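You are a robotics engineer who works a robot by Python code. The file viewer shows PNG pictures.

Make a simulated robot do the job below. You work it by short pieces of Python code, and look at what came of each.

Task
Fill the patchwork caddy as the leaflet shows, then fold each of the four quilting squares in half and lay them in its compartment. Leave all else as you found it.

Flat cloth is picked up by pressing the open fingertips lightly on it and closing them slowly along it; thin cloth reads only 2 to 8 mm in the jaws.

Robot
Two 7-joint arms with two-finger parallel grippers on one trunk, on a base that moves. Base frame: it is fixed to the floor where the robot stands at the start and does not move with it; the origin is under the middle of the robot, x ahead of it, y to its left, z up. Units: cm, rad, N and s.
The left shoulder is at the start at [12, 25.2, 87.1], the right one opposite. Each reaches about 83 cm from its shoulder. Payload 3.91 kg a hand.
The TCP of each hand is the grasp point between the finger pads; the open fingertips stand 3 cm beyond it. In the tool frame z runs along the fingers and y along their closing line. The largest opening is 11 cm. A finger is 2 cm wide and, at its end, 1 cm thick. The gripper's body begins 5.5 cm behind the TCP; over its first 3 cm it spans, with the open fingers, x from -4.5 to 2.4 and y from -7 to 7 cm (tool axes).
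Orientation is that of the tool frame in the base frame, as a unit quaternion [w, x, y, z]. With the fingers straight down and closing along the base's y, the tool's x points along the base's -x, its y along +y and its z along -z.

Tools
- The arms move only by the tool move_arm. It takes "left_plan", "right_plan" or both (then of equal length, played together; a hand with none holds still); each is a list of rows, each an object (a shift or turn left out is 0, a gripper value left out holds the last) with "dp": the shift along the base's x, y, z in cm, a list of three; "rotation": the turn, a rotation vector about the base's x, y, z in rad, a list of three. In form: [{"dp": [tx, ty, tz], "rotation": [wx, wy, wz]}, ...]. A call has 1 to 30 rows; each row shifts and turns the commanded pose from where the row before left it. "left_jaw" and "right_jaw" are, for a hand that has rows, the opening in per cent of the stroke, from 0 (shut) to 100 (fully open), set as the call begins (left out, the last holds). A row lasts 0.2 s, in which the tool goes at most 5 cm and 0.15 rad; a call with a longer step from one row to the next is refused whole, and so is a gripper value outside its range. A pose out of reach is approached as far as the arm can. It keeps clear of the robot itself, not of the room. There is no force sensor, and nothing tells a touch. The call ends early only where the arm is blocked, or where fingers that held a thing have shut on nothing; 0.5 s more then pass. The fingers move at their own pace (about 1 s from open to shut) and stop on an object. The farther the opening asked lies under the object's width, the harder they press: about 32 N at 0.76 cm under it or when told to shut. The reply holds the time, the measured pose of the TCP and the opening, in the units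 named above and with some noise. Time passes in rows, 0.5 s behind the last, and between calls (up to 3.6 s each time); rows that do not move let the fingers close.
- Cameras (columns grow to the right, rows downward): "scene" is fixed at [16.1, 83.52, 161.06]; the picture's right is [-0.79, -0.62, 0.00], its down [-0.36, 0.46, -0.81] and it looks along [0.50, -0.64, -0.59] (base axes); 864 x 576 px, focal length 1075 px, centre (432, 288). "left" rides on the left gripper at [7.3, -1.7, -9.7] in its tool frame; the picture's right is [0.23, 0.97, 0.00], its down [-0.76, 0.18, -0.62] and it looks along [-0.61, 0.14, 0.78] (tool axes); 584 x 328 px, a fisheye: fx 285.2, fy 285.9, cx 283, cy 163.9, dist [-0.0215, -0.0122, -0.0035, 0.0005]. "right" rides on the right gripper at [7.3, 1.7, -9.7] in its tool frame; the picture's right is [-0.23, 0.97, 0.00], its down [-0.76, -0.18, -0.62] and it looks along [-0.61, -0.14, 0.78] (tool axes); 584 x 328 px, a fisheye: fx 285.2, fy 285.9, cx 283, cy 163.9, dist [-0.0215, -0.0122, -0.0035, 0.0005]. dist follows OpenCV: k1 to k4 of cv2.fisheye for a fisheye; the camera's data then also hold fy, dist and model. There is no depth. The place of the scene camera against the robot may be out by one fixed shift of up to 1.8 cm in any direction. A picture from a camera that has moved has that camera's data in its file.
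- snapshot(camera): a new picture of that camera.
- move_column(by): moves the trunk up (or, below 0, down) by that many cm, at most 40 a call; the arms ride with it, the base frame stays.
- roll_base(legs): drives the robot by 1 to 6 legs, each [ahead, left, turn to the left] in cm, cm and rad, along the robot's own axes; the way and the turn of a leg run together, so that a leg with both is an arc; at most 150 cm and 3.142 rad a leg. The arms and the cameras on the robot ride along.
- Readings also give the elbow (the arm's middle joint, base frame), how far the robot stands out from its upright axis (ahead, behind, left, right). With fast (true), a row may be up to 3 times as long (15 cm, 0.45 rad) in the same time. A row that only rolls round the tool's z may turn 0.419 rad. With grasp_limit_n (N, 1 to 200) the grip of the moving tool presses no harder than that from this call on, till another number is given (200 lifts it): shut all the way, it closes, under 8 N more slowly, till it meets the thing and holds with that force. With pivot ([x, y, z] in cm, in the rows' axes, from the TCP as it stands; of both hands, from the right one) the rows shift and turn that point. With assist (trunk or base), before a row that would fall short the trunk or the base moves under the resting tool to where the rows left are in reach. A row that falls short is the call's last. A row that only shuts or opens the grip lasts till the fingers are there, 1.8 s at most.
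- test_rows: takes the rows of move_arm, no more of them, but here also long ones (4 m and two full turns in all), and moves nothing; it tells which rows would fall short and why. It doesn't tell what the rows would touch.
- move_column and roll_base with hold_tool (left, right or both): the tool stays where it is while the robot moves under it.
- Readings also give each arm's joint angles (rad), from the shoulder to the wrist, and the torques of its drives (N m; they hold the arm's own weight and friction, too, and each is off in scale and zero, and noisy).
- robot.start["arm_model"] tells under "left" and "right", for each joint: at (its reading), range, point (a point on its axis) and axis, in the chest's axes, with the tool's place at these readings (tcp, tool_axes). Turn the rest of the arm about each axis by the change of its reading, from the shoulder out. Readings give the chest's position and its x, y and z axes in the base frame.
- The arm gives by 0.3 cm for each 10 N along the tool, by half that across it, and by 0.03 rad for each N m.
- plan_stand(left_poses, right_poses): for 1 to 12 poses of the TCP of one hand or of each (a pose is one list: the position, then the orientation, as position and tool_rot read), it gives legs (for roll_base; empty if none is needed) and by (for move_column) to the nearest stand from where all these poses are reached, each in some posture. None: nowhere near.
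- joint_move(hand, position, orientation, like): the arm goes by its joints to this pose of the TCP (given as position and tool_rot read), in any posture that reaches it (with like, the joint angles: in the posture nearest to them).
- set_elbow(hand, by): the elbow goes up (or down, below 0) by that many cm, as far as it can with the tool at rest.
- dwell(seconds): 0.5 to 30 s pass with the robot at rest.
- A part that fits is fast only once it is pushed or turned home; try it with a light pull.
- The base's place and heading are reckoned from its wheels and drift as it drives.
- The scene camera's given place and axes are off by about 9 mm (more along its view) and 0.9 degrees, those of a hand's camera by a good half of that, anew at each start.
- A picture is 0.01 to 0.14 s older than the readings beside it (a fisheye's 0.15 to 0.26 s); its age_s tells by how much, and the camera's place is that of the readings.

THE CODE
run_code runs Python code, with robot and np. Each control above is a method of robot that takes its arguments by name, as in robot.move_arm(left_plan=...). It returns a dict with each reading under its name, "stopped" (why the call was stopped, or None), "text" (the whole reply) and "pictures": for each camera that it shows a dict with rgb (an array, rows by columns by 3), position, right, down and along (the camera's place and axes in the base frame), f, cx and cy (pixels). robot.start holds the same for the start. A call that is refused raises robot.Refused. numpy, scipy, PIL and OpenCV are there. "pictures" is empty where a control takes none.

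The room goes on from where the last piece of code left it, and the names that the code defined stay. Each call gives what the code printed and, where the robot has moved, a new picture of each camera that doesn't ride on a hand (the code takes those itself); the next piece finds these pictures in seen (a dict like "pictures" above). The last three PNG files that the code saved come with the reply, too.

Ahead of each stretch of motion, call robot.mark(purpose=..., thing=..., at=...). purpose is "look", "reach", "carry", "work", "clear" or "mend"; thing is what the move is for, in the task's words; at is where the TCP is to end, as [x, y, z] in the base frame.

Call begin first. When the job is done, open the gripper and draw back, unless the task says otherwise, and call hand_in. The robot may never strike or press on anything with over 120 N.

Request:
begin()

```text
The code runs in /workdir/runs/start0.
time_s: 0.0
left_position: [49.11, 26.91, 96.09]
left_tool_rot: [-0.001, 0.002, 1.0, 0.002]
left_width: 11.0
left_joint angles: [2.918, 0.848, -1.51, 1.712, 2.072, -2.005, 0.984]
left_joint torques: [12.69, -2.84, 7.6, -3.87, -0.09, -0.07, 0.02]
left_elbow: [31.88, 48.18, 100.99]
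right_position: [48.2, -12.11, 94.46]
right_tool_rot: [0.002, -0.002, 1.0, -0.003]
right_width: 11.0
right_joint angles: [2.833, 0.518, -1.419, 1.709, -1.052, 1.892, -1.834]
right_joint torques: [14.58, -0.03, 7.15, -2.97, 0.04, 0.06, -0.02]
right_elbow: [38.19, -39.11, 102.5]
trunk travel left (down, up): [-13.7, 37.8]
robot x, y, heading: [-0.34, -0.21, 0.004]
stands out: [54.0, 32.0, 55.0, 46.0]
chest position: [10.58, -0.01, 88.49]
chest axes: [[0.7341, 0.0, -0.6791], [0.0, 1.0, 0.0], [0.6791, 0.0, 0.7341]]
at 0 s; pictures: scene
```

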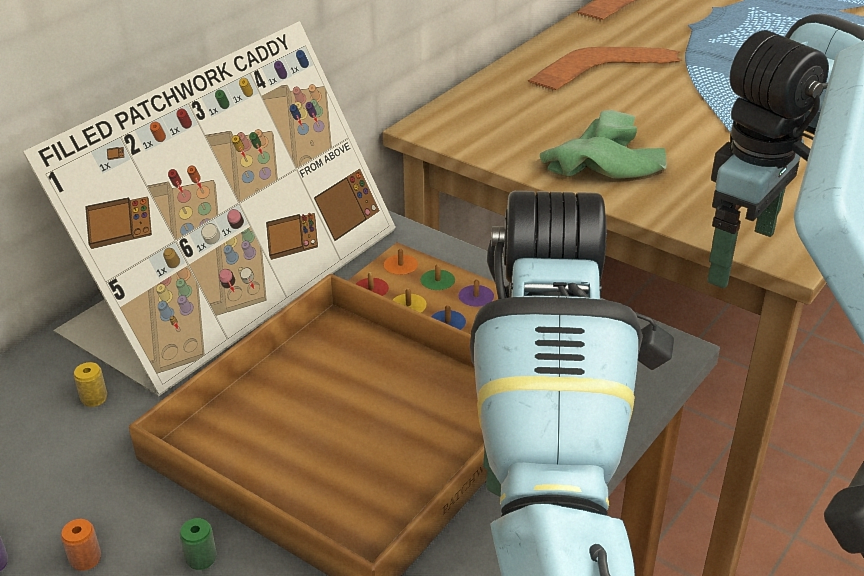

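```python
from PIL import Image
import cv2, json
print(robot.start.keys())
print(robot.start['text'])
print(robot.start['arm_model'])
def save(p,name,scale=1):
    im=Image.fromarray(p['rgb'])
    if scale!=1: im=im.resize((int(im.width*scale),int(im.height*scale)),Image.LANCZOS)
    im.save(name)
S0=robot.start['pictures']['scene']
print({k:v for k,v in S0.items() if k!='rgb'})
L=robot.snapshot(camera='left'); R=robot.snapshot(camera='right')
print(L['text'])
L0=L['pictures']['left'];R0=R['pictures']['right']
print({k:v for k,v in L0.items() if k!='rgb'})
save(L0,'l.png',2);save(R0,'r.png',2)
Image.fromarray(S0['rgb'][0:420,0:420]).resize((1470,1470),Image.LANCZOS).save('leaf.png')
```

```text
dict_keys(['stopped', 'text', 'time_s', 'left_position', 'left_tool_rot', 'left_width', 'left_joint angles', 'left_joint torques', 'left_elbow', 'right_position', 'right_tool_rot', 'right_width', 'right_joint angles', 'right_joint torques', 'right_elbow', 'trunk travel left (down, up)', 'robot x, y, heading', 'stands out', 'chest position', 'chest axes', 'pictures', 'arm_model'])
time_s: 0.0
left_position: [49.11, 26.91, 96.09]
left_tool_rot: [-0.001, 0.002, 1.0, 0.002]
left_width: 11.0
left_joint angles: [2.918, 0.848, -1.51, 1.712, 2.072, -2.005, 0.984]
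left_joint torques: [12.69, -2.84, 7.6, -3.87, -0.09, -0.07, 0.02]
left_elbow: [31.88, 48.18, 100.99]
right_position: [48.2, -12.11, 94.46]
right_tool_rot: [0.002, -0.002, 1.0, -0.003]
right_width: 11.0
right_joint angles: [2.833, 0.518, -1.419, 1.709, -1.052, 1.892, -1.834]
right_joint torques: [14.58, -0.03, 7.15, -2.97, 0.04, 0.06, -0.02]
right_elbow: [38.19, -39.11, 102.5]
trunk travel left (down, up): [-13.7, 37.8]
robot x, y, heading: [-0.34, -0.21, 0.004]
stands out: [54.0, 32.0, 55.0, 46.0]
chest position: [10.58, -0.01, 88.49]
chest axes: [[0.7341, 0.0, -0.6791], [0.0, 1.0, 0.0], [0.6791, 0.0, 0.7341]]
{'left': {'at': [2.91871, 0.84893, -1.50936, 1.71182, 2.07136, -2.00521, 0.98454], 'range': [[-1.15192, 2.96706], [-0.40143, 2.56563], [-2.56563, 2.56563], [0.03491, 2.51327], [-2.86234, 2.86234], [-2.00713, 2.00713], [-3.00197, 3.00197]], 'point': [[2.0, 18.2, 0.0], [2.0, 25.2, 0.0], [3.46, 32.69, 6.43], [7.18, 48.2, 23.68], [8.48, 42.69, 32.26], [10.24, 26.85, 45.76], [13.97, 26.87, 41.72]], 'axis': [[0.0, -1.0, 0.0], [-0.9753, 0.0, 0.2211], [-0.1461, -0.7505, -0.6445], [0.9836, -0.0406, -0.1757], [-0.0841, 0.7585, -0.6462], [-0.612, -0.5511, -0.5673], [-0.6779, -0.0039, 0.7351]], 'slides': [False, False, False, False, False, False, False], 'tcp': [23.12, 26.92, 31.79], 'tool_axes': [[-0.7351, 0.0027, -0.6779], [-0.0007, 1.0, 0.0046], [0.6779, 0.0039, -0.7351]]}, 'right': {'at': [2.83302, 0.51766, -1.41878, 1.7085, -1.05243, 1.89211, -1.83486], 'range': [[-1.15192, 2.96706], [-0.40143, 2.56563], [-2.56563, 2.56563], [0.03491, 2.51327], [-2.86234, 2.86234], [-2.00713, 2.00713], [-3.00197, 3.00197]], 'point': [[2.0, -18.2, 0.0], [2.0, -25.2, 0.0], [4.64, -30.14, 8.27], [10.8, -39.09, 29.09], [11.27, -31.18, 35.63], [10.6, -11.98, 43.85], [14.35, -12.02, 39.83]], 'axis':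 [[0.0, -1.0, 0.0], [0.9527, 0.0, -0.3038], [0.264, -0.4948, 0.8279], [-0.9645, -0.1316, 0.2289], [-0.032, 0.9188, 0.3935], [-0.7055, 0.2581, -0.66], [0.6819, -0.0067, -0.7314]], 'slides': [False, False, False, False, False, False, False], 'tcp': [23.56, -12.11, 29.95], 'tool_axes': [[-0.7315, -0.0029, -0.6819], [0.0024, 1.0, -0.0069], [0.6819, -0.0067, -0.7314]]}}
{'position': array([ 16.1 ,  83.52, 161.06]), 'right': array([-0.7867, -0.6173,  0.    ]), 'down': array([-0.3618,  0.4611, -0.8102]), 'along': array([ 0.5002, -0.6374, -0.5861]), 'f': 1074.8, 'cx': 432.0, 'cy': 288.0, 'age_s': 0.092}
taken
{'position': array([ 41.88,  25.24, 105.87]), 'right': array([-0.2244,  0.9744,  0.0045]), 'down': array([0.7617, 0.1725, 0.6245]), 'along': array([ 0.6078,  0.1436, -0.781 ]), 'f': 285.2, 'cx': 283.0, 'cy': 163.9, 'fy': 285.9, 'dist': array([-0.0215, -0.0122, -0.0035,  0.0005]), 'model': 'fisheye', 'age_s': 0.168}
at 0 s; pictures: l.png, r.png, leaf.png
```

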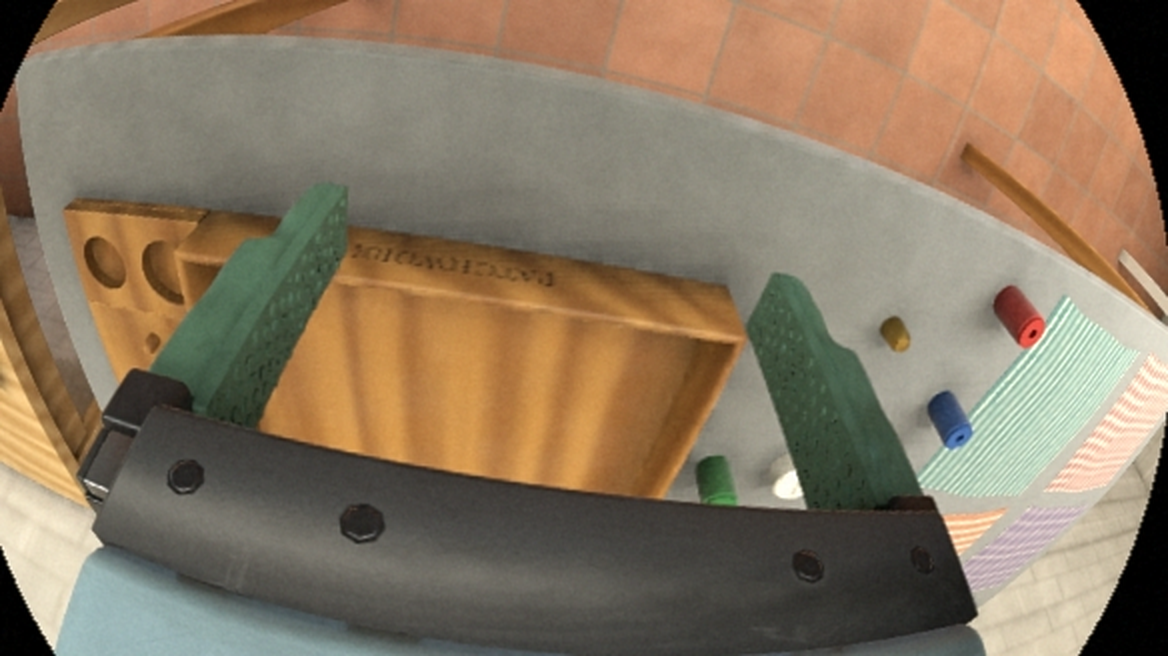

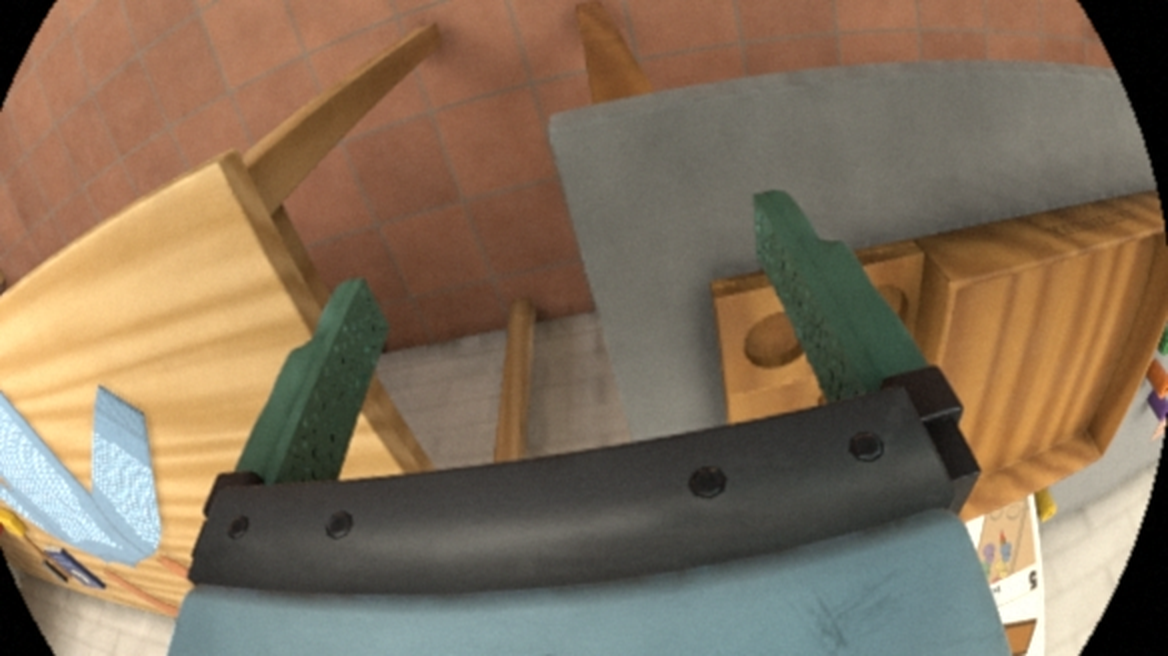

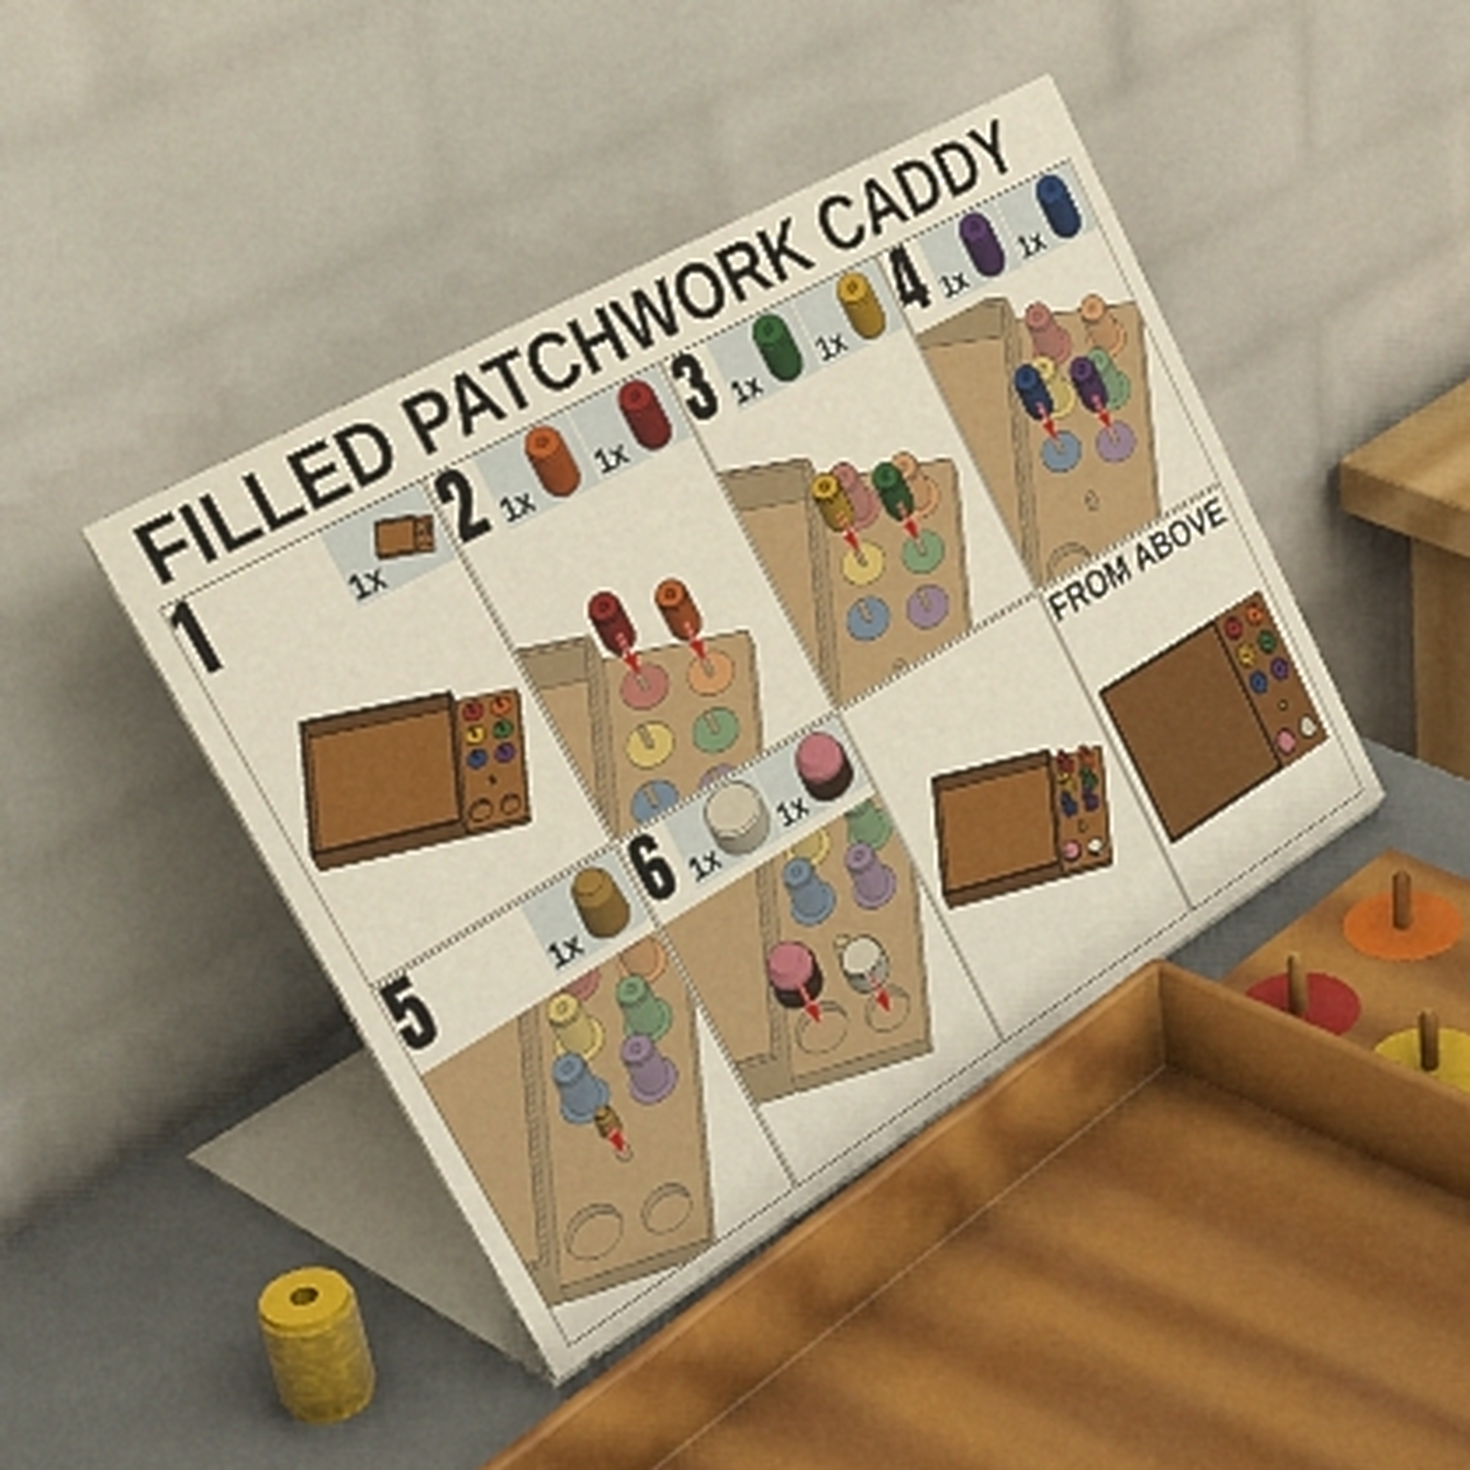

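```python
def avg(cam,n=6):
    ps=[robot.snapshot(camera=cam)['pictures'][cam] for i in range(n)]
    p=dict(ps[-1]); p['rgb']=np.clip(np.mean([q['rgb'].astype(float) for q in ps],0)+.5,0,255).astype(np.uint8)
    for k in ['position','right','down','along']:
        p[k]=np.mean([q[k] for q in ps],0)
    return p
S0=avg('scene',12); L0=avg('left',10); R0=avg('right',10)
src=np.float32([[24,151],[300,21],[396,228],[158,396]])
dst=np.float32([[0,0],[1600,0],[1600,1130],[0,1130]])
H=cv2.getPerspectiveTransform(src,dst)
Image.fromarray(cv2.warpPerspective(S0['rgb'],H,(1600,1130),flags=cv2.INTER_CUBIC)).save('leaf.png')
save(S0,'s.png',2)
Image.fromarray(L0['rgb'][100:328,300:584]).resize((284*5,228*5),Image.LANCZOS).save('l.png')
```

```text
at 0 s; pictures: leaf.png, s.png, l.png
```

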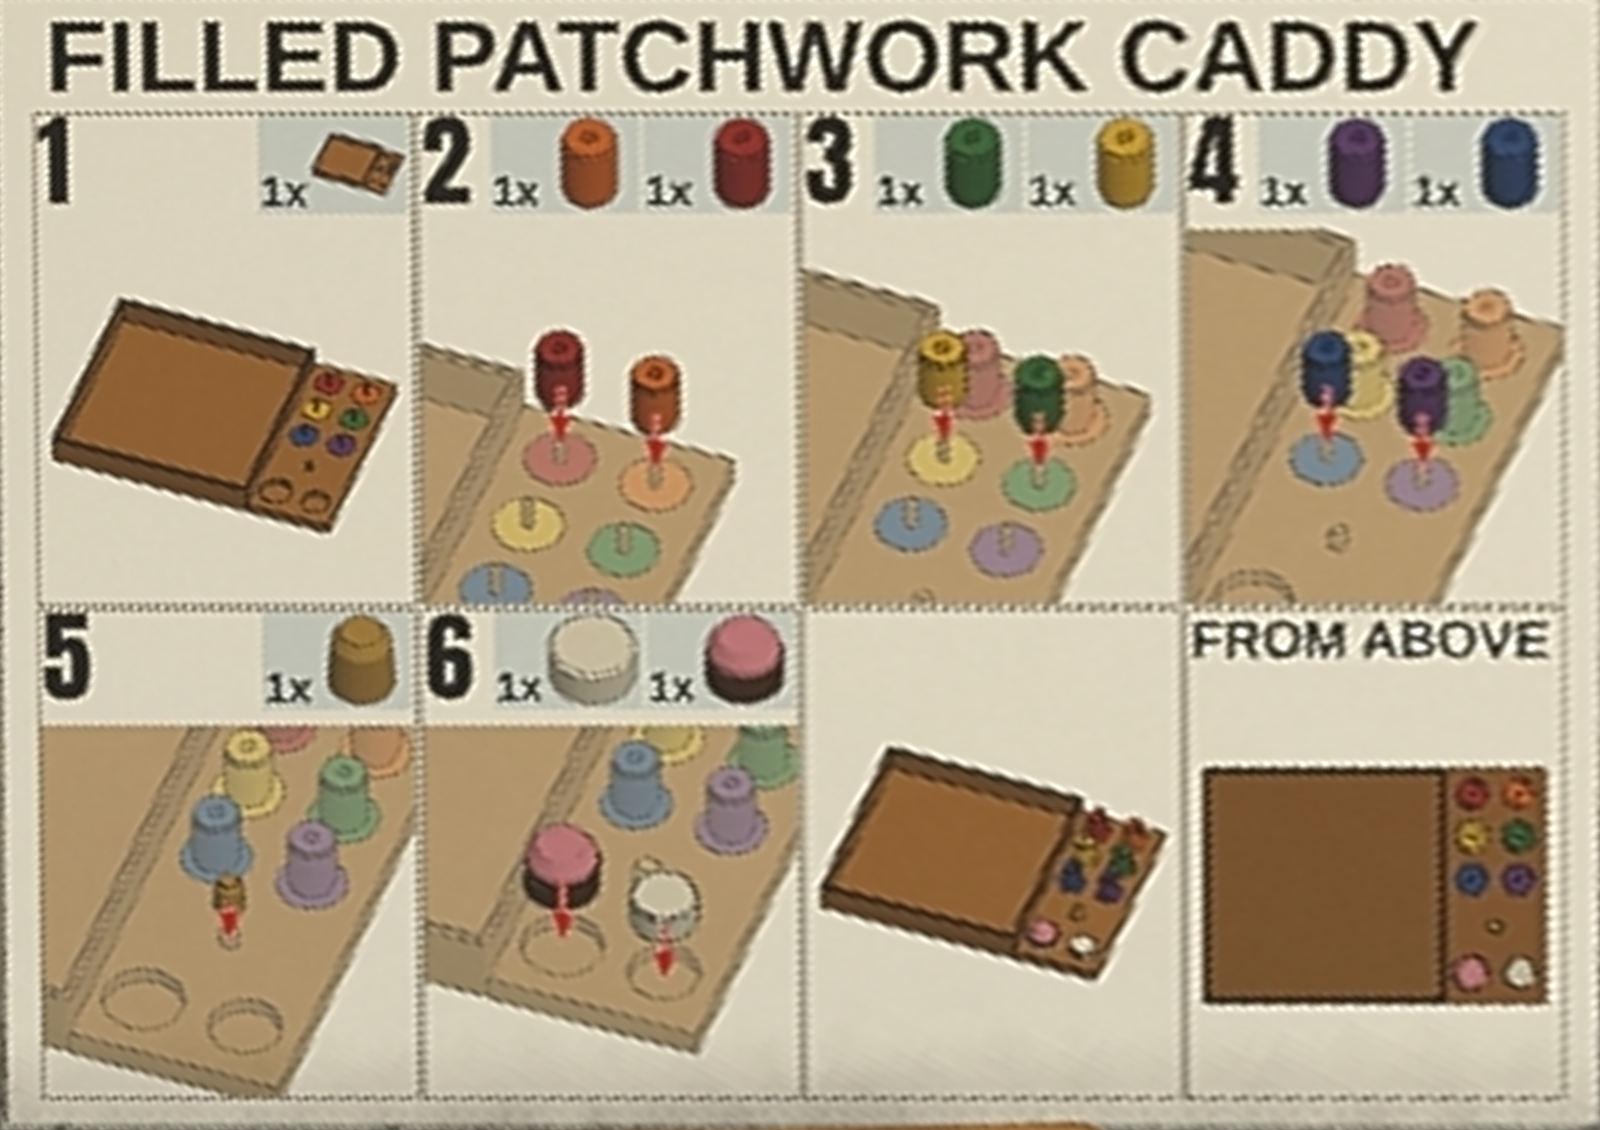

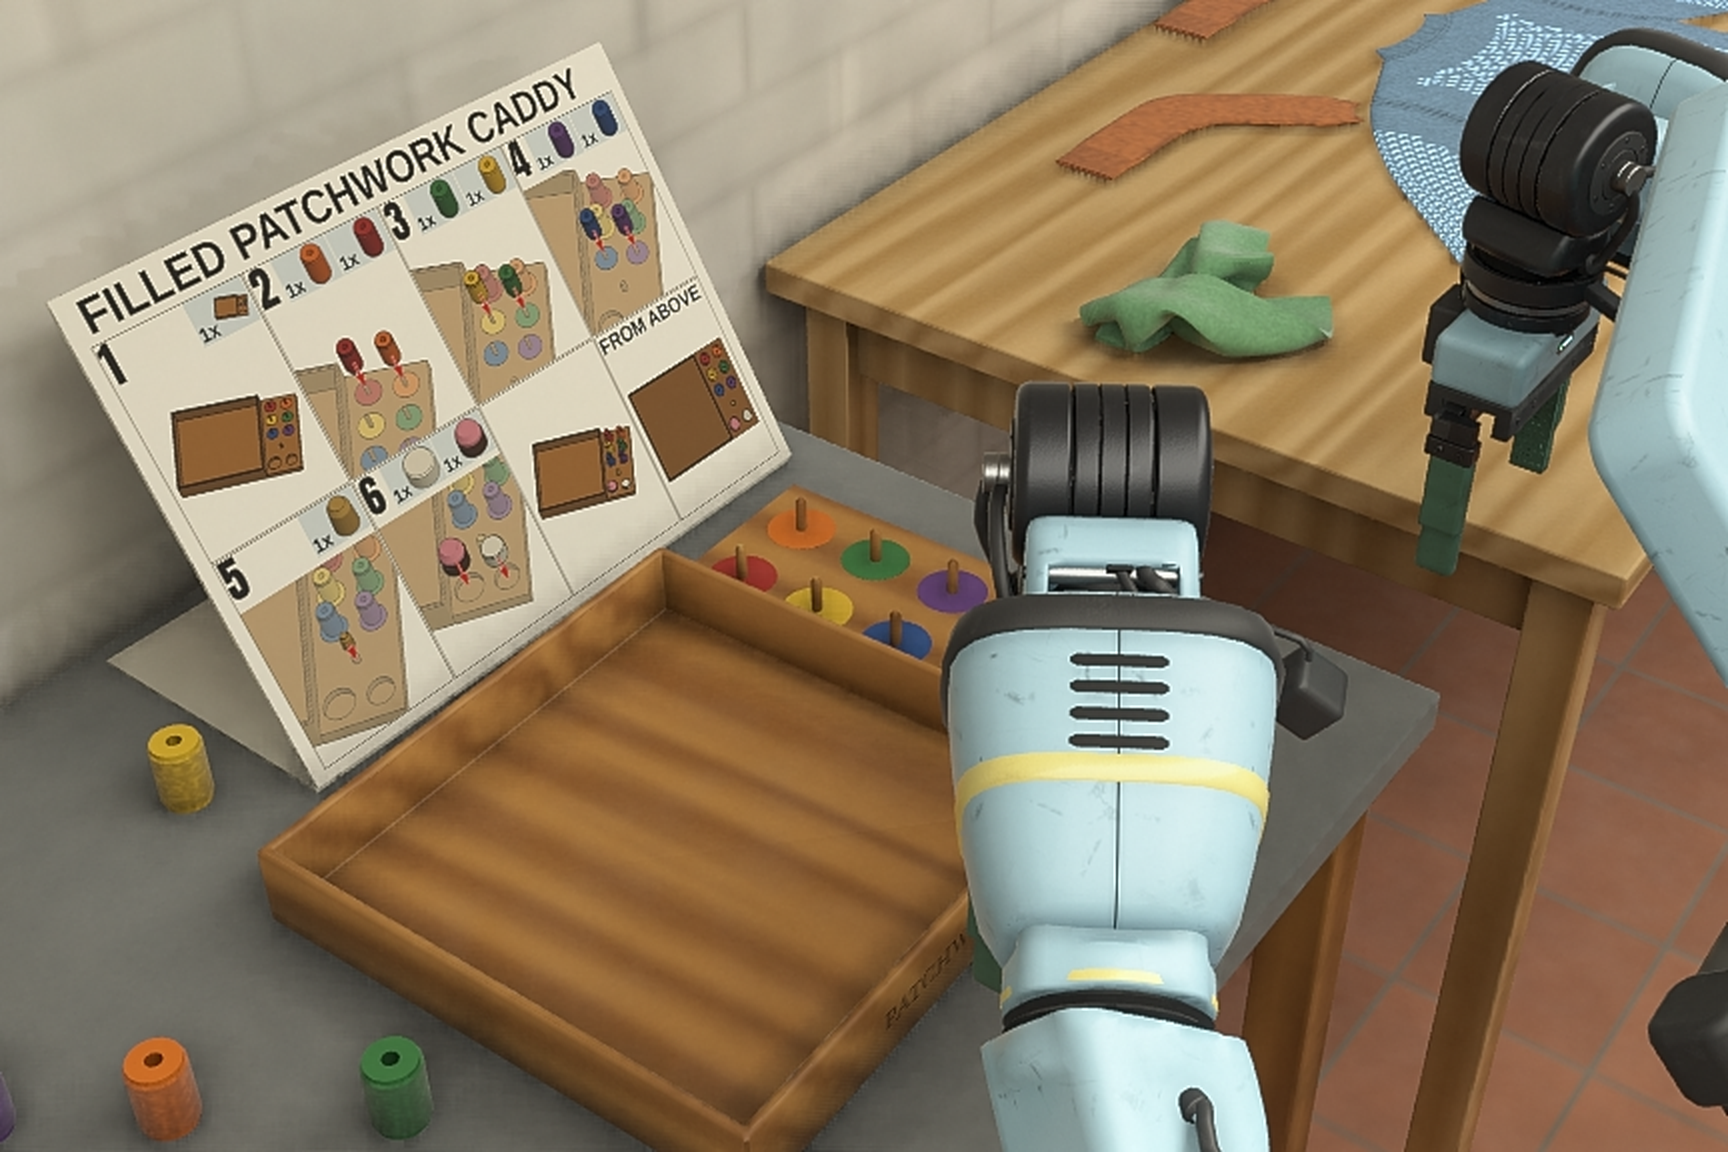

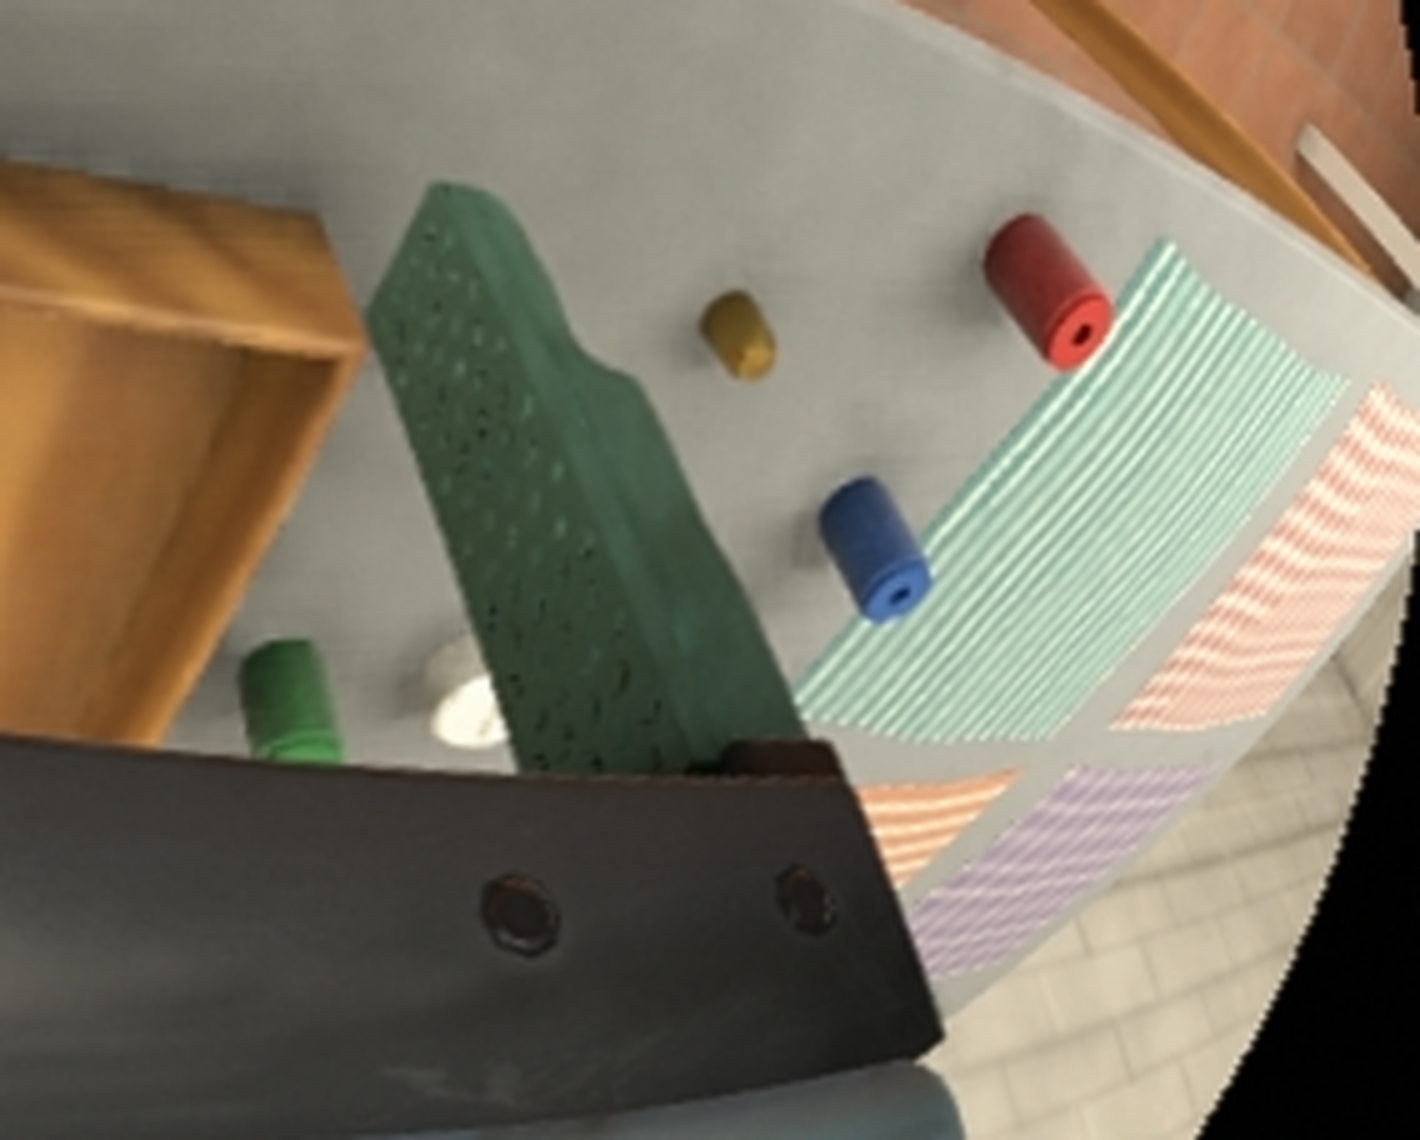

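```python
from scipy.spatial.transform import Rotation as Rot
from scipy.optimize import least_squares
np.set_printoptions(precision=2,suppress=True,linewidth=150)
def camR(p):
    M=np.array([p['right'],p['down'],p['along']],float)
    u,s,v=np.linalg.svd(M); return u@v
def proj(p,X):
    X=np.asarray(X,float); c=(X-p['position'])@camR(p).T
    if 'dist' in p:
        r=np.hypot(c[...,0],c[...,1])+1e-12; th=np.arctan2(r,c[...,2]); k=p['dist']
        td=th*(1+k[0]*th**2+k[1]*th**4+k[2]*th**6+k[3]*th**8)
        return np.stack([p['f']*td*c[...,0]/r+p['cx'],p['fy']*td*c[...,1]/r+p['cy']],-1)
    return np.stack([p['f']*c[...,0]/c[...,2]+p['cx'],p['f']*c[...,1]/c[...,2]+p['cy']],-1)
def ray(p,uv):
    uv=np.asarray(uv,float)
    x=(uv[...,0]-p['cx'])/p['f']; y=(uv[...,1]-p['cy'])/p.get('fy',p['f'])
    if 'dist' in p:
        td=np.hypot(x,y)+1e-12; th=td.copy(); k=p['dist']
        for i in range(30): th=td/(1+k[0]*th**2+k[1]*th**4+k[2]*th**6+k[3]*th**8)
        c=np.stack([np.sin(th)*x/td,np.sin(th)*y/td,np.cos(th)],-1)
    else:
        c=np.stack([x,y,np.ones_like(x)],-1); c/=np.linalg.norm(c,axis=-1,keepdims=True)
    return c@camR(p)
def onz(p,uv,z):
    d=ray(p,uv); t=(z-p['position'][2])/d[...,2]; return p['position']+d*t[...,None]
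def tri(obs):
    A=np.zeros((3,3));b=np.zeros(3)
    for p,uv in obs:
        d=ray(p,uv);M=np.eye(3)-np.outer(d,d);A+=M;b+=M@p['position']
    X=np.linalg.solve(A,b)
    return X,np.array([np.linalg.norm(np.cross(ray(p,uv),X-p['position'])) for p,uv in obs])
def ortho(p,z,xr,yr,s=10,name=None,grid=5):
    # image: up=+x, left=+y
    xs=np.arange(xr[1],xr[0],-1/s); ys=np.arange(yr[1],yr[0],-1/s)
    X,Y=np.meshgrid(xs,ys,indexing='ij'); uv=proj(p,np.stack([X,Y,np.full_like(X,z)],-1)).astype(np.float32)
    im=cv2.remap(p['rgb'],uv[...,0],uv[...,1],cv2.INTER_CUBIC)
    if grid:
        ov=im.copy()
        for x in np.arange(np.ceil(xr[0]/grid)*grid,xr[1],grid):
            r=int(round((xr[1]-x)*s)); cv2.line(ov,(0,r),(im.shape[1],r),(0,255,255),1); cv2.putText(im,'%g'%x,(2,r-2),0,.5,(255,255,0),1);cv2.putText(ov,'%g'%x,(2,r-2),0,.5,(255,255,0),1)
        for y in np.arange(np.ceil(yr[0]/grid)*grid,yr[1],grid):
            c=int(round((yr[1]-y)*s)); cv2.line(ov,(c,0),(c,im.shape[0]),(0,255,255),1); cv2.putText(im,'%g'%y,(c+2,14),0,.5,(255,255,0),1);cv2.putText(ov,'%g'%y,(c+2,14),0,.5,(255,255,0),1)
        im=cv2.addWeighted(im,.7,ov,.3,0)
    if name: Image.fromarray(im).save(name)
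    return im
print('table corner',tri([(S0,(719,347)),(R0,(275,58)),(L0,(10,34))]))
print('caddy near-left top',tri([(S0,(374,570)),(L0,(372,170.5))]))
print('caddy far-left top',tri([(S0,(130,426)),(R0,(550,228))]))
print('caddy near right top',tri([(L0,(87,125)),(R0,(473,141))]))
print('board near right',tri([(L0,(32,105)),(R0,(356,147))]))
print('green',tri([(S0,(198,561)),(L0,(356,236))]))
```

```text
table corner (array([ 49.13, -12.97,  80.02]), array([2.33, 0.95, 1.89]))
caddy near-left top (array([57.79, 37.94, 85.16]), array([0.75, 0.75]))
caddy far-left top (array([90.03, 39.01, 83.35]), array([1.53, 1.53]))
caddy near right top (array([59.54,  6.52, 82.31]), array([0.07, 0.07]))
board near right (array([59.83, -6.75, 79.42]), array([0.09, 0.09]))
green (array([74.61, 44.42, 79.92]), array([0.74, 0.74]))
at 0 s; pictures: none, as the robot has not moved
```

```python
ortho(L0,77,(30,120),(-20,140),9,'a.png',10)
ortho(S0,77,(30,130),(-30,80),9,'b.png',10)
ortho(R0,77,(30,120),(-40,80),9,'c.png',10)
```

```text
at 0 s; pictures: a.png, b.png, c.png
```

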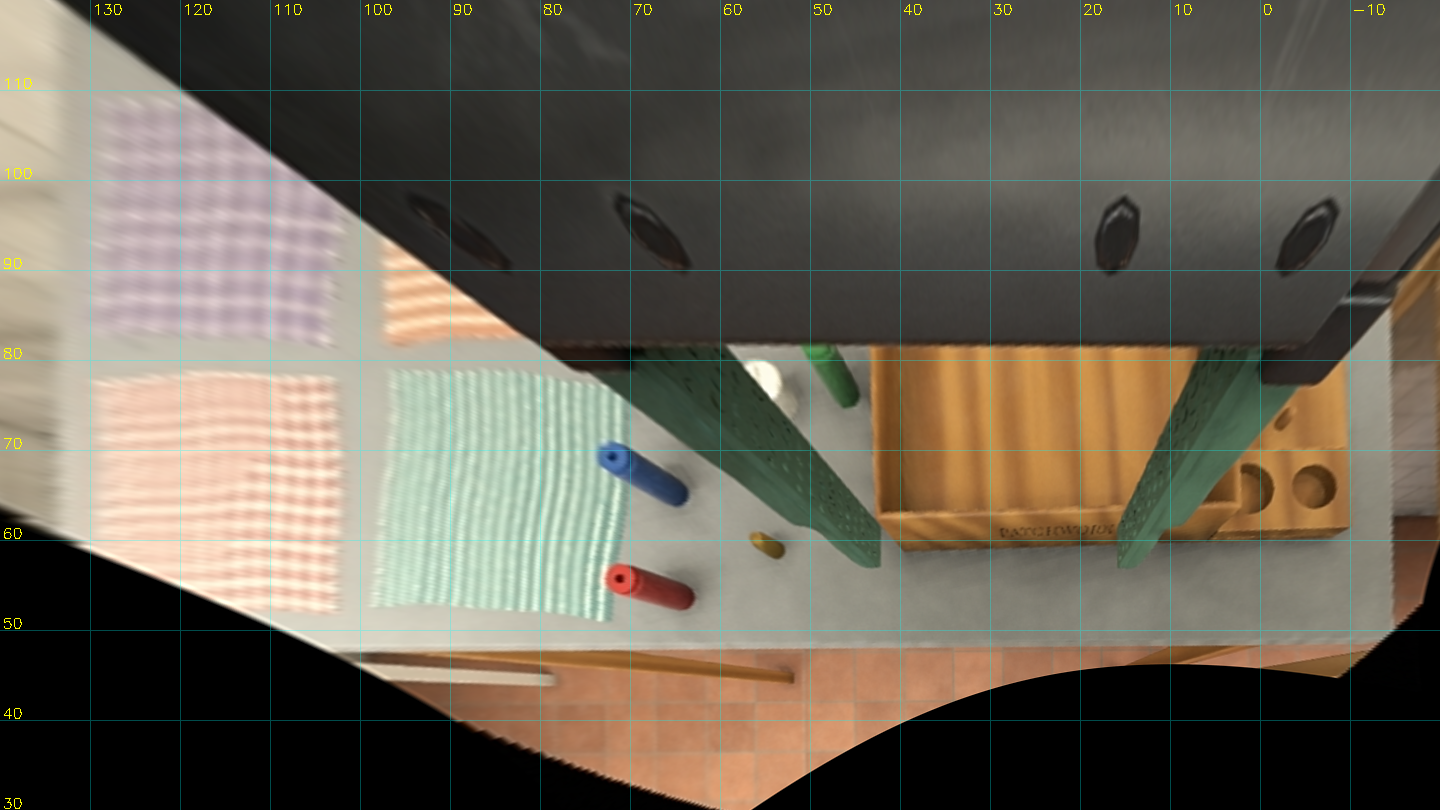

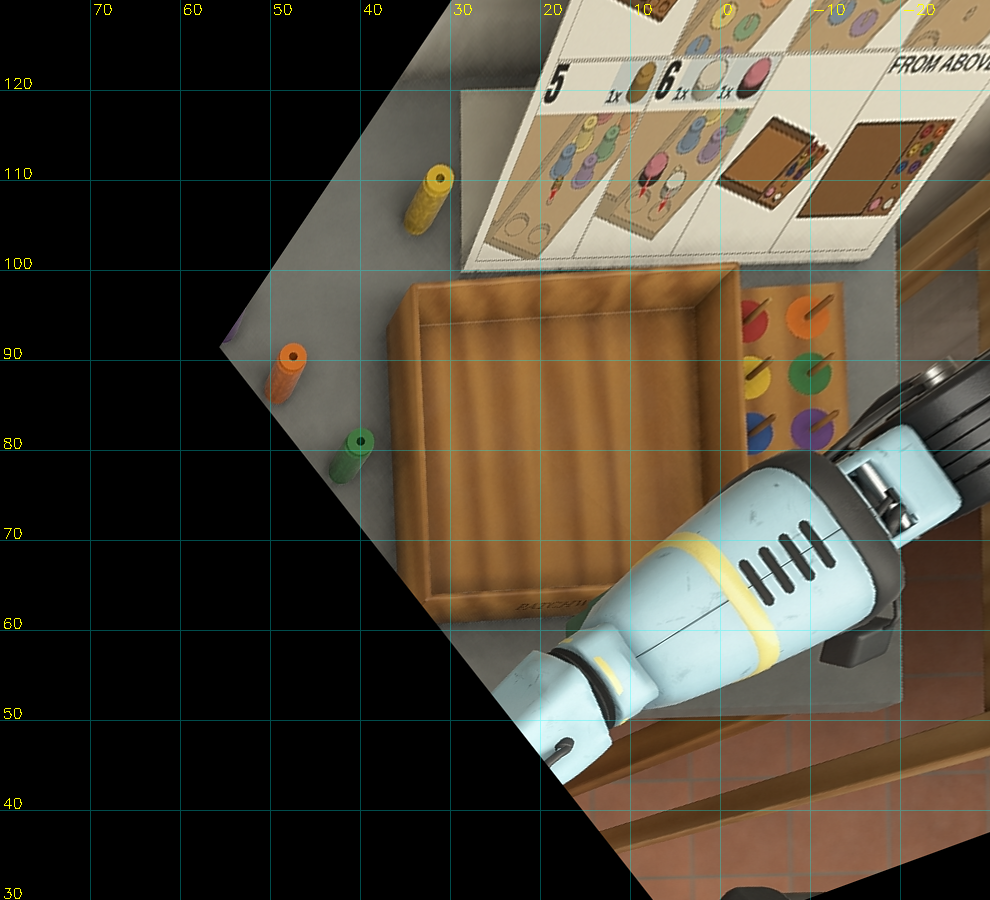

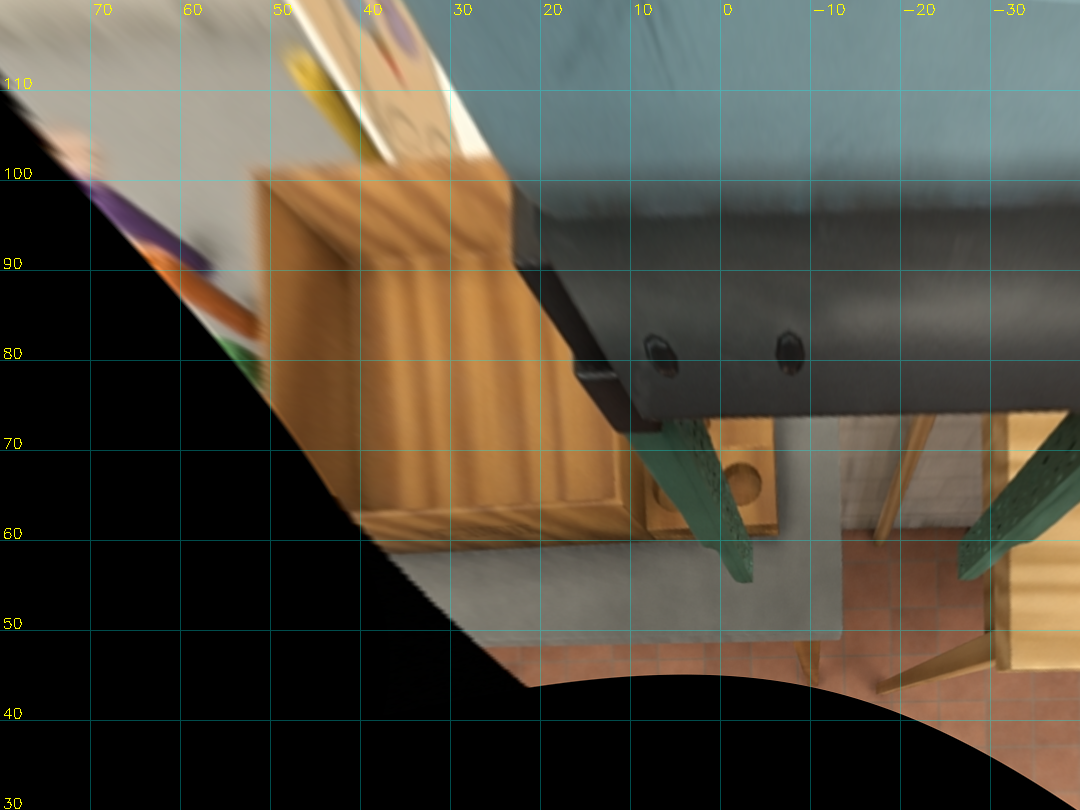

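```python
RD=Rot.from_quat([0,1,0,0]) # xyzw: fingers down
def ori(pitch=0,yaw=0,roll=0):
    # pitch>0: fingers lean forward (+x); yaw about z (deg)
    return Rot.from_euler('z',yaw,degrees=True)*Rot.from_euler('y',-pitch,degrees=True)*Rot.from_euler('x',roll,degrees=True)*RD
def q(R):
    x=R.as_quat(); return [float(x[3]),float(x[0]),float(x[1]),float(x[2])]
def fromq(w): return Rot.from_quat([w[1],w[2],w[3],w[0]])
print(ori(30).as_matrix())
pts=[(92,-5,84),(92,1,84),(104,37,82),(97,65,81),(90,58,82),(53.5,64,82),(65,-5,82),(92,-5,92)]
for pit in [0,15,30,45]:
    r=robot.plan_stand(left_poses=[list(p)+q(ori(pit)) for p in pts])
    print(pit,r['text'])
for x in [70,80,90,100,110,120,130]:
    r=robot.plan_stand(left_poses=[[x,25,82]+q(ori(0))])
    print(x,r['text'])
```

```text
[[-0.87  0.    0.5 ]
 [ 0.    1.    0.  ]
 [-0.5   0.   -0.87]]
0 legs: [[30.0, 22.5, 0.0], [0.0, 0.0, -1.047]]
by: 20.0
15 legs: [[30.0, 15.0, 0.0], [0.0, 0.0, -0.524]]
by: 10.0
30 legs: [[30.0, 15.0, 0.0], [0.0, 0.0, -0.524]]
by: 10.0
45 legs: [[22.5, 15.0, 0.0], [0.0, 0.0, -0.524]]
by: 0.0
70 legs: [[15.0, 0.0, 0.0]]
by: 0.0
80 legs: [[22.5, 7.5, 0.0]]
by: 0.0
90 legs: [[22.5, 7.5, 0.0], [0.0, 0.0, -0.262]]
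by: 0.0
100 legs: [[30.0, 15.0, 0.0], [0.0, 0.0, -0.524]]
by: 10.0
110 legs: [[30.0, 15.0, 0.0], [0.0, 0.0, -1.047]]
by: 20.0
120 legs: None
by: None
130 legs: None
by: None
at 0 s; pictures: scene
```

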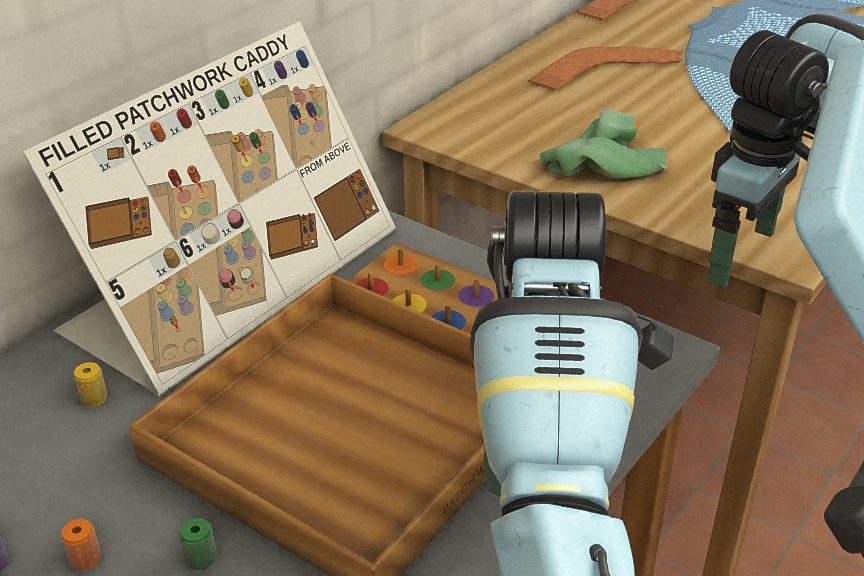

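```python
for p in [(20,120,82),(20,150,82),(60,120,82),(95,116,82),(-80,25,82),(-110,25,82)]:
    r=robot.plan_stand(left_poses=[list(p)+q(ori(0))]); print(p,r['text'].replace('\n',' '))
for d in [(20,0,-14),(30,0,-14),(0,0,40),(0,0,60),(45,0,0)]:
    r=robot.test_rows(left_plan=[{'dp':list(d)}]); print(d,r['text'])
print(r.keys())
```

```text
(20, 120, 82) legs: [[7.5, 45.0, 0.0]] by: 0.0
(20, 150, 82) legs: [[7.5, 75.0, 0.0]] by: 0.0
(60, 120, 82) legs: [[22.5, 52.5, 0.0]] by: 0.0
(95, 116, 82) legs: [[37.5, 75.0, 0.0]] by: 10.0
(-80, 25, 82) legs: [[-45.0, 0.0, 0.0]] by: 0.0
(-110, 25, 82) legs: [[-75.0, 0.0, 0.0]] by: 0.0
(20, 0, -14) every row is in reach
(30, 0, -14) left hand would fall short: row 1 (row 1: the arm is stretched; short by 5.4 cm and 0.0 rad; no clear posture reaches the last pose from here; it does with the base 10.0 cm ahead and 0.0 to the left; it does with the tool turned by [0.0, -0.524, 0.0] rad about the base axes; with assist the robot looks for a place from which the rows are in reach)
(0, 0, 40) left hand would fall short: row 1 (row 1: joint 1, 6 at its end (1 is at the shoulder); short by 38.8 cm and 0.0 rad; the last pose is in reach with the trunk moved by 30.0 cm; with assist the robot looks for a place from which the rows are in reach)
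(0, 0, 60) left hand would fall short: row 1 (row 1: joint 1, 6 at its end (1 is at the shoulder); short by 58.8 cm and 0.0 rad; no clear posture reaches the last pose from here; with assist the robot looks for a place from which the rows are in reach)
(45, 0, 0) left hand would fall short: row 1 (row 1: joint 6 at its end (1 is at the shoulder); short by 24.3 cm and 0.0 rad; no clear posture reaches the last pose from here; it does with the base 30.0 cm ahead and 0.0 to the left; with assist the robot looks for a place from which the rows are in reach)
dict_keys(['stopped', 'text', 'left hand would fall short', 'pictures'])
at 0 s; pictures: scene
```

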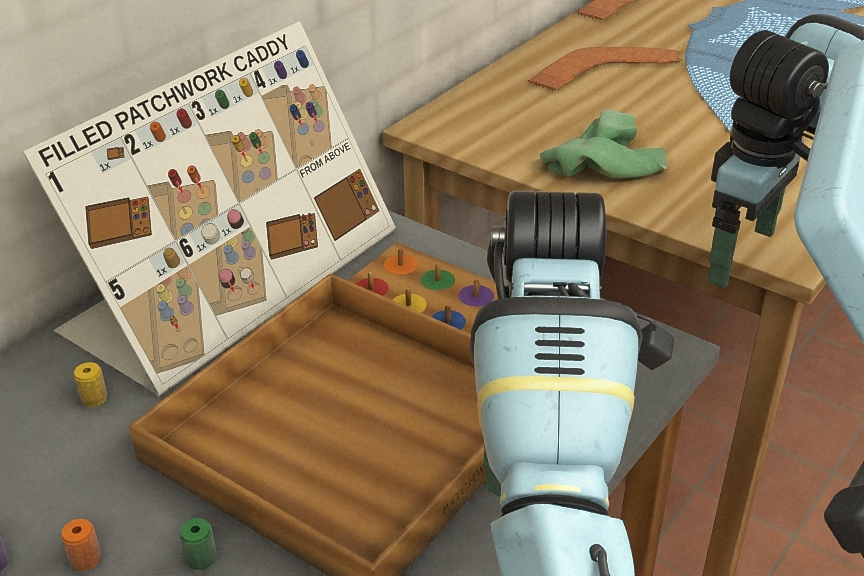

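```python
for y in [35,45,60,90,116]:
  for x in [95,100,105,110,115]:
    r=robot.plan_stand(left_poses=[[x,y,81]+q(ori(0))]); print((x,y),r['text'].replace('\n',' '))
for x in [90,95,100,105,110]:
    r=robot.plan_stand(left_poses=[[x,96,81]+q(ori(0))],right_poses=[[x,73,81]+q(ori(0))]); print('both',x,r['text'].replace('\n',' '))
```

```text
(95, 35) legs: [[22.5, 15.0, 0.0], [0.0, 0.0, -0.524]] by: 0.0
(100, 35) legs: [[30.0, 15.0, 0.0], [0.0, 0.0, -0.524]] by: 10.0
(105, 35) legs: [[30.0, 15.0, 0.0], [0.0, 0.0, -0.524]] by: 10.0
(110, 35) legs: [[30.0, 22.5, 0.0], [0.0, 0.0, -1.047]] by: 20.0
(115, 35) legs: [[30.0, 22.5, 0.0], [0.0, 0.0, -1.047]] by: 20.0
(95, 45) legs: [[37.5, 22.5, 0.0]] by: 10.0
(100, 45) legs: [[30.0, 15.0, 0.0], [0.0, 0.0, -0.524]] by: 10.0
(105, 45) legs: [[45.0, 30.0, 0.0], [0.0, 0.0, -0.262]] by: 30.0
(110, 45) legs: [[45.0, 30.0, 0.0], [0.0, 0.0, -0.262]] by: 30.0
(115, 45) legs: [[30.0, 37.5, 0.0], [0.0, 0.0, -1.047]] by: 20.0
(95, 60) legs: [[37.5, 22.5, 0.0]] by: 10.0
(100, 60) legs: [[45.0, 30.0, 0.0]] by: 20.0
(105, 60) legs: [[45.0, 30.0, 0.0]] by: 20.0
(110, 60) legs: [[45.0, 30.0, 0.0]] by: 20.0
(115, 60) legs: [[45.0, 37.5, 0.0], [0.0, 0.0, -0.262]] by: 30.0
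(95, 90) legs: [[45.0, 37.5, 0.0]] by: 20.0
(100, 90) legs: [[45.0, 45.0, 0.0]] by: 20.0
(105, 90) legs: [[45.0, 60.0, 0.0]] by: 20.0
(110, 90) legs: [[45.0, 60.0, 0.0]] by: 20.0
(115, 90) legs: [[45.0, 67.5, 0.0], [0.0, 0.0, -0.262]] by: 30.0
(95, 116) legs: [[37.5, 75.0, 0.0]] by: 10.0
(100, 116) legs: [[45.0, 75.0, 0.0]] by: 20.0
(105, 116) legs: [[45.0, 82.5, 0.0]] by: 20.0
(110, 116) legs: [[45.0, 82.5, 0.0]] by: 20.0
(115, 116) legs: None by: None
both 90 legs: [[37.5, 75.0, 0.0]] by: 10.0
both 95 legs: [[37.5, 82.5, 0.0]] by: 10.0
both 100 legs: [[45.0, 82.5, 0.0]] by: 20.0
both 105 legs: [[45.0, 82.5, 0.0]] by: 20.0
both 110 legs: [[45.0, 82.5, 0.0]] by: 20.0
at 0 s; pictures: scene
```

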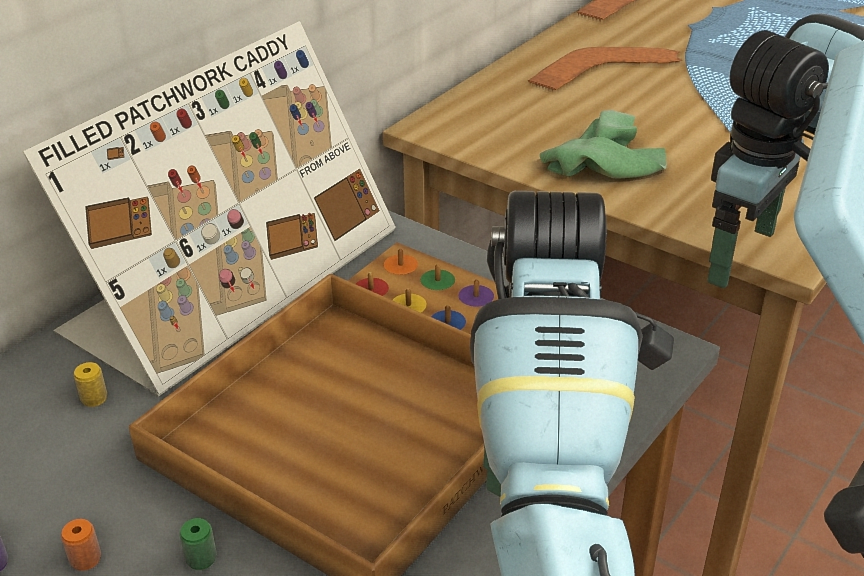

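```python
LOG=[]
def st(r):
    global last
    last=r
    print('t',r['time_s'],'stopped',r['stopped'])
    for h in ['left','right']:
        print(h,r[h+'_position'],r[h+'_tool_rot'],'w',r[h+'_width'],'j',r[h+'_joint angles'],'elb',r[h+'_elbow'])
    print('base',r['robot x, y, heading'],'chest',r['chest position'],r['chest axes'][0],'out',r['stands out'],r['trunk travel left (down, up)'])
PICS={}
def shot(name,cam='left',n=6):
    p=avg(cam,n); p['r']={k:v for k,v in last.items() if k!='pictures'}; p['cam']=cam; PICS[name]=p; return p
last=robot.start
for n,p,c in [('L0',L0,'left'),('R0',R0,'right'),('S0',S0,'scene')]:
    p['r']={k:v for k,v in last.items() if k!='pictures'}; p['cam']=c; PICS[n]=p
robot.mark(purpose='reach',thing='orange spool',at=[84,52,82])
r=robot.move_column(by=20); st(r)
L1=shot('L1');R1=shot('R1','right');S1=shot('S1','scene')
save(L1,'l.png',2);save(R1,'r.png',2)
```

```text
t 3.0 stopped None
left [49.14, 26.92, 116.01] [-0.002, 0.002, 1.0, 0.002] w 11.0 j [2.669, 0.77, -1.51, 1.545, 1.983, -2.011, 0.878] elb [29.59, 46.19, 121.01]
right [48.25, -12.1, 114.38] [0.001, -0.002, 1.0, -0.003] w 11.0 j [2.498, 0.445, -1.29, 1.543, -1.215, 2.007, -1.92] elb [36.28, -36.9, 119.62]
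base [-0.34, -0.21, 0.004] chest [5.83, -0.0, 108.35] [0.852, 0.0, -0.5236] out [54.0, 31.0, 53.0, 45.0] [-33.7, 17.8]
at 3 s; pictures: scene, l.png, r.png
```

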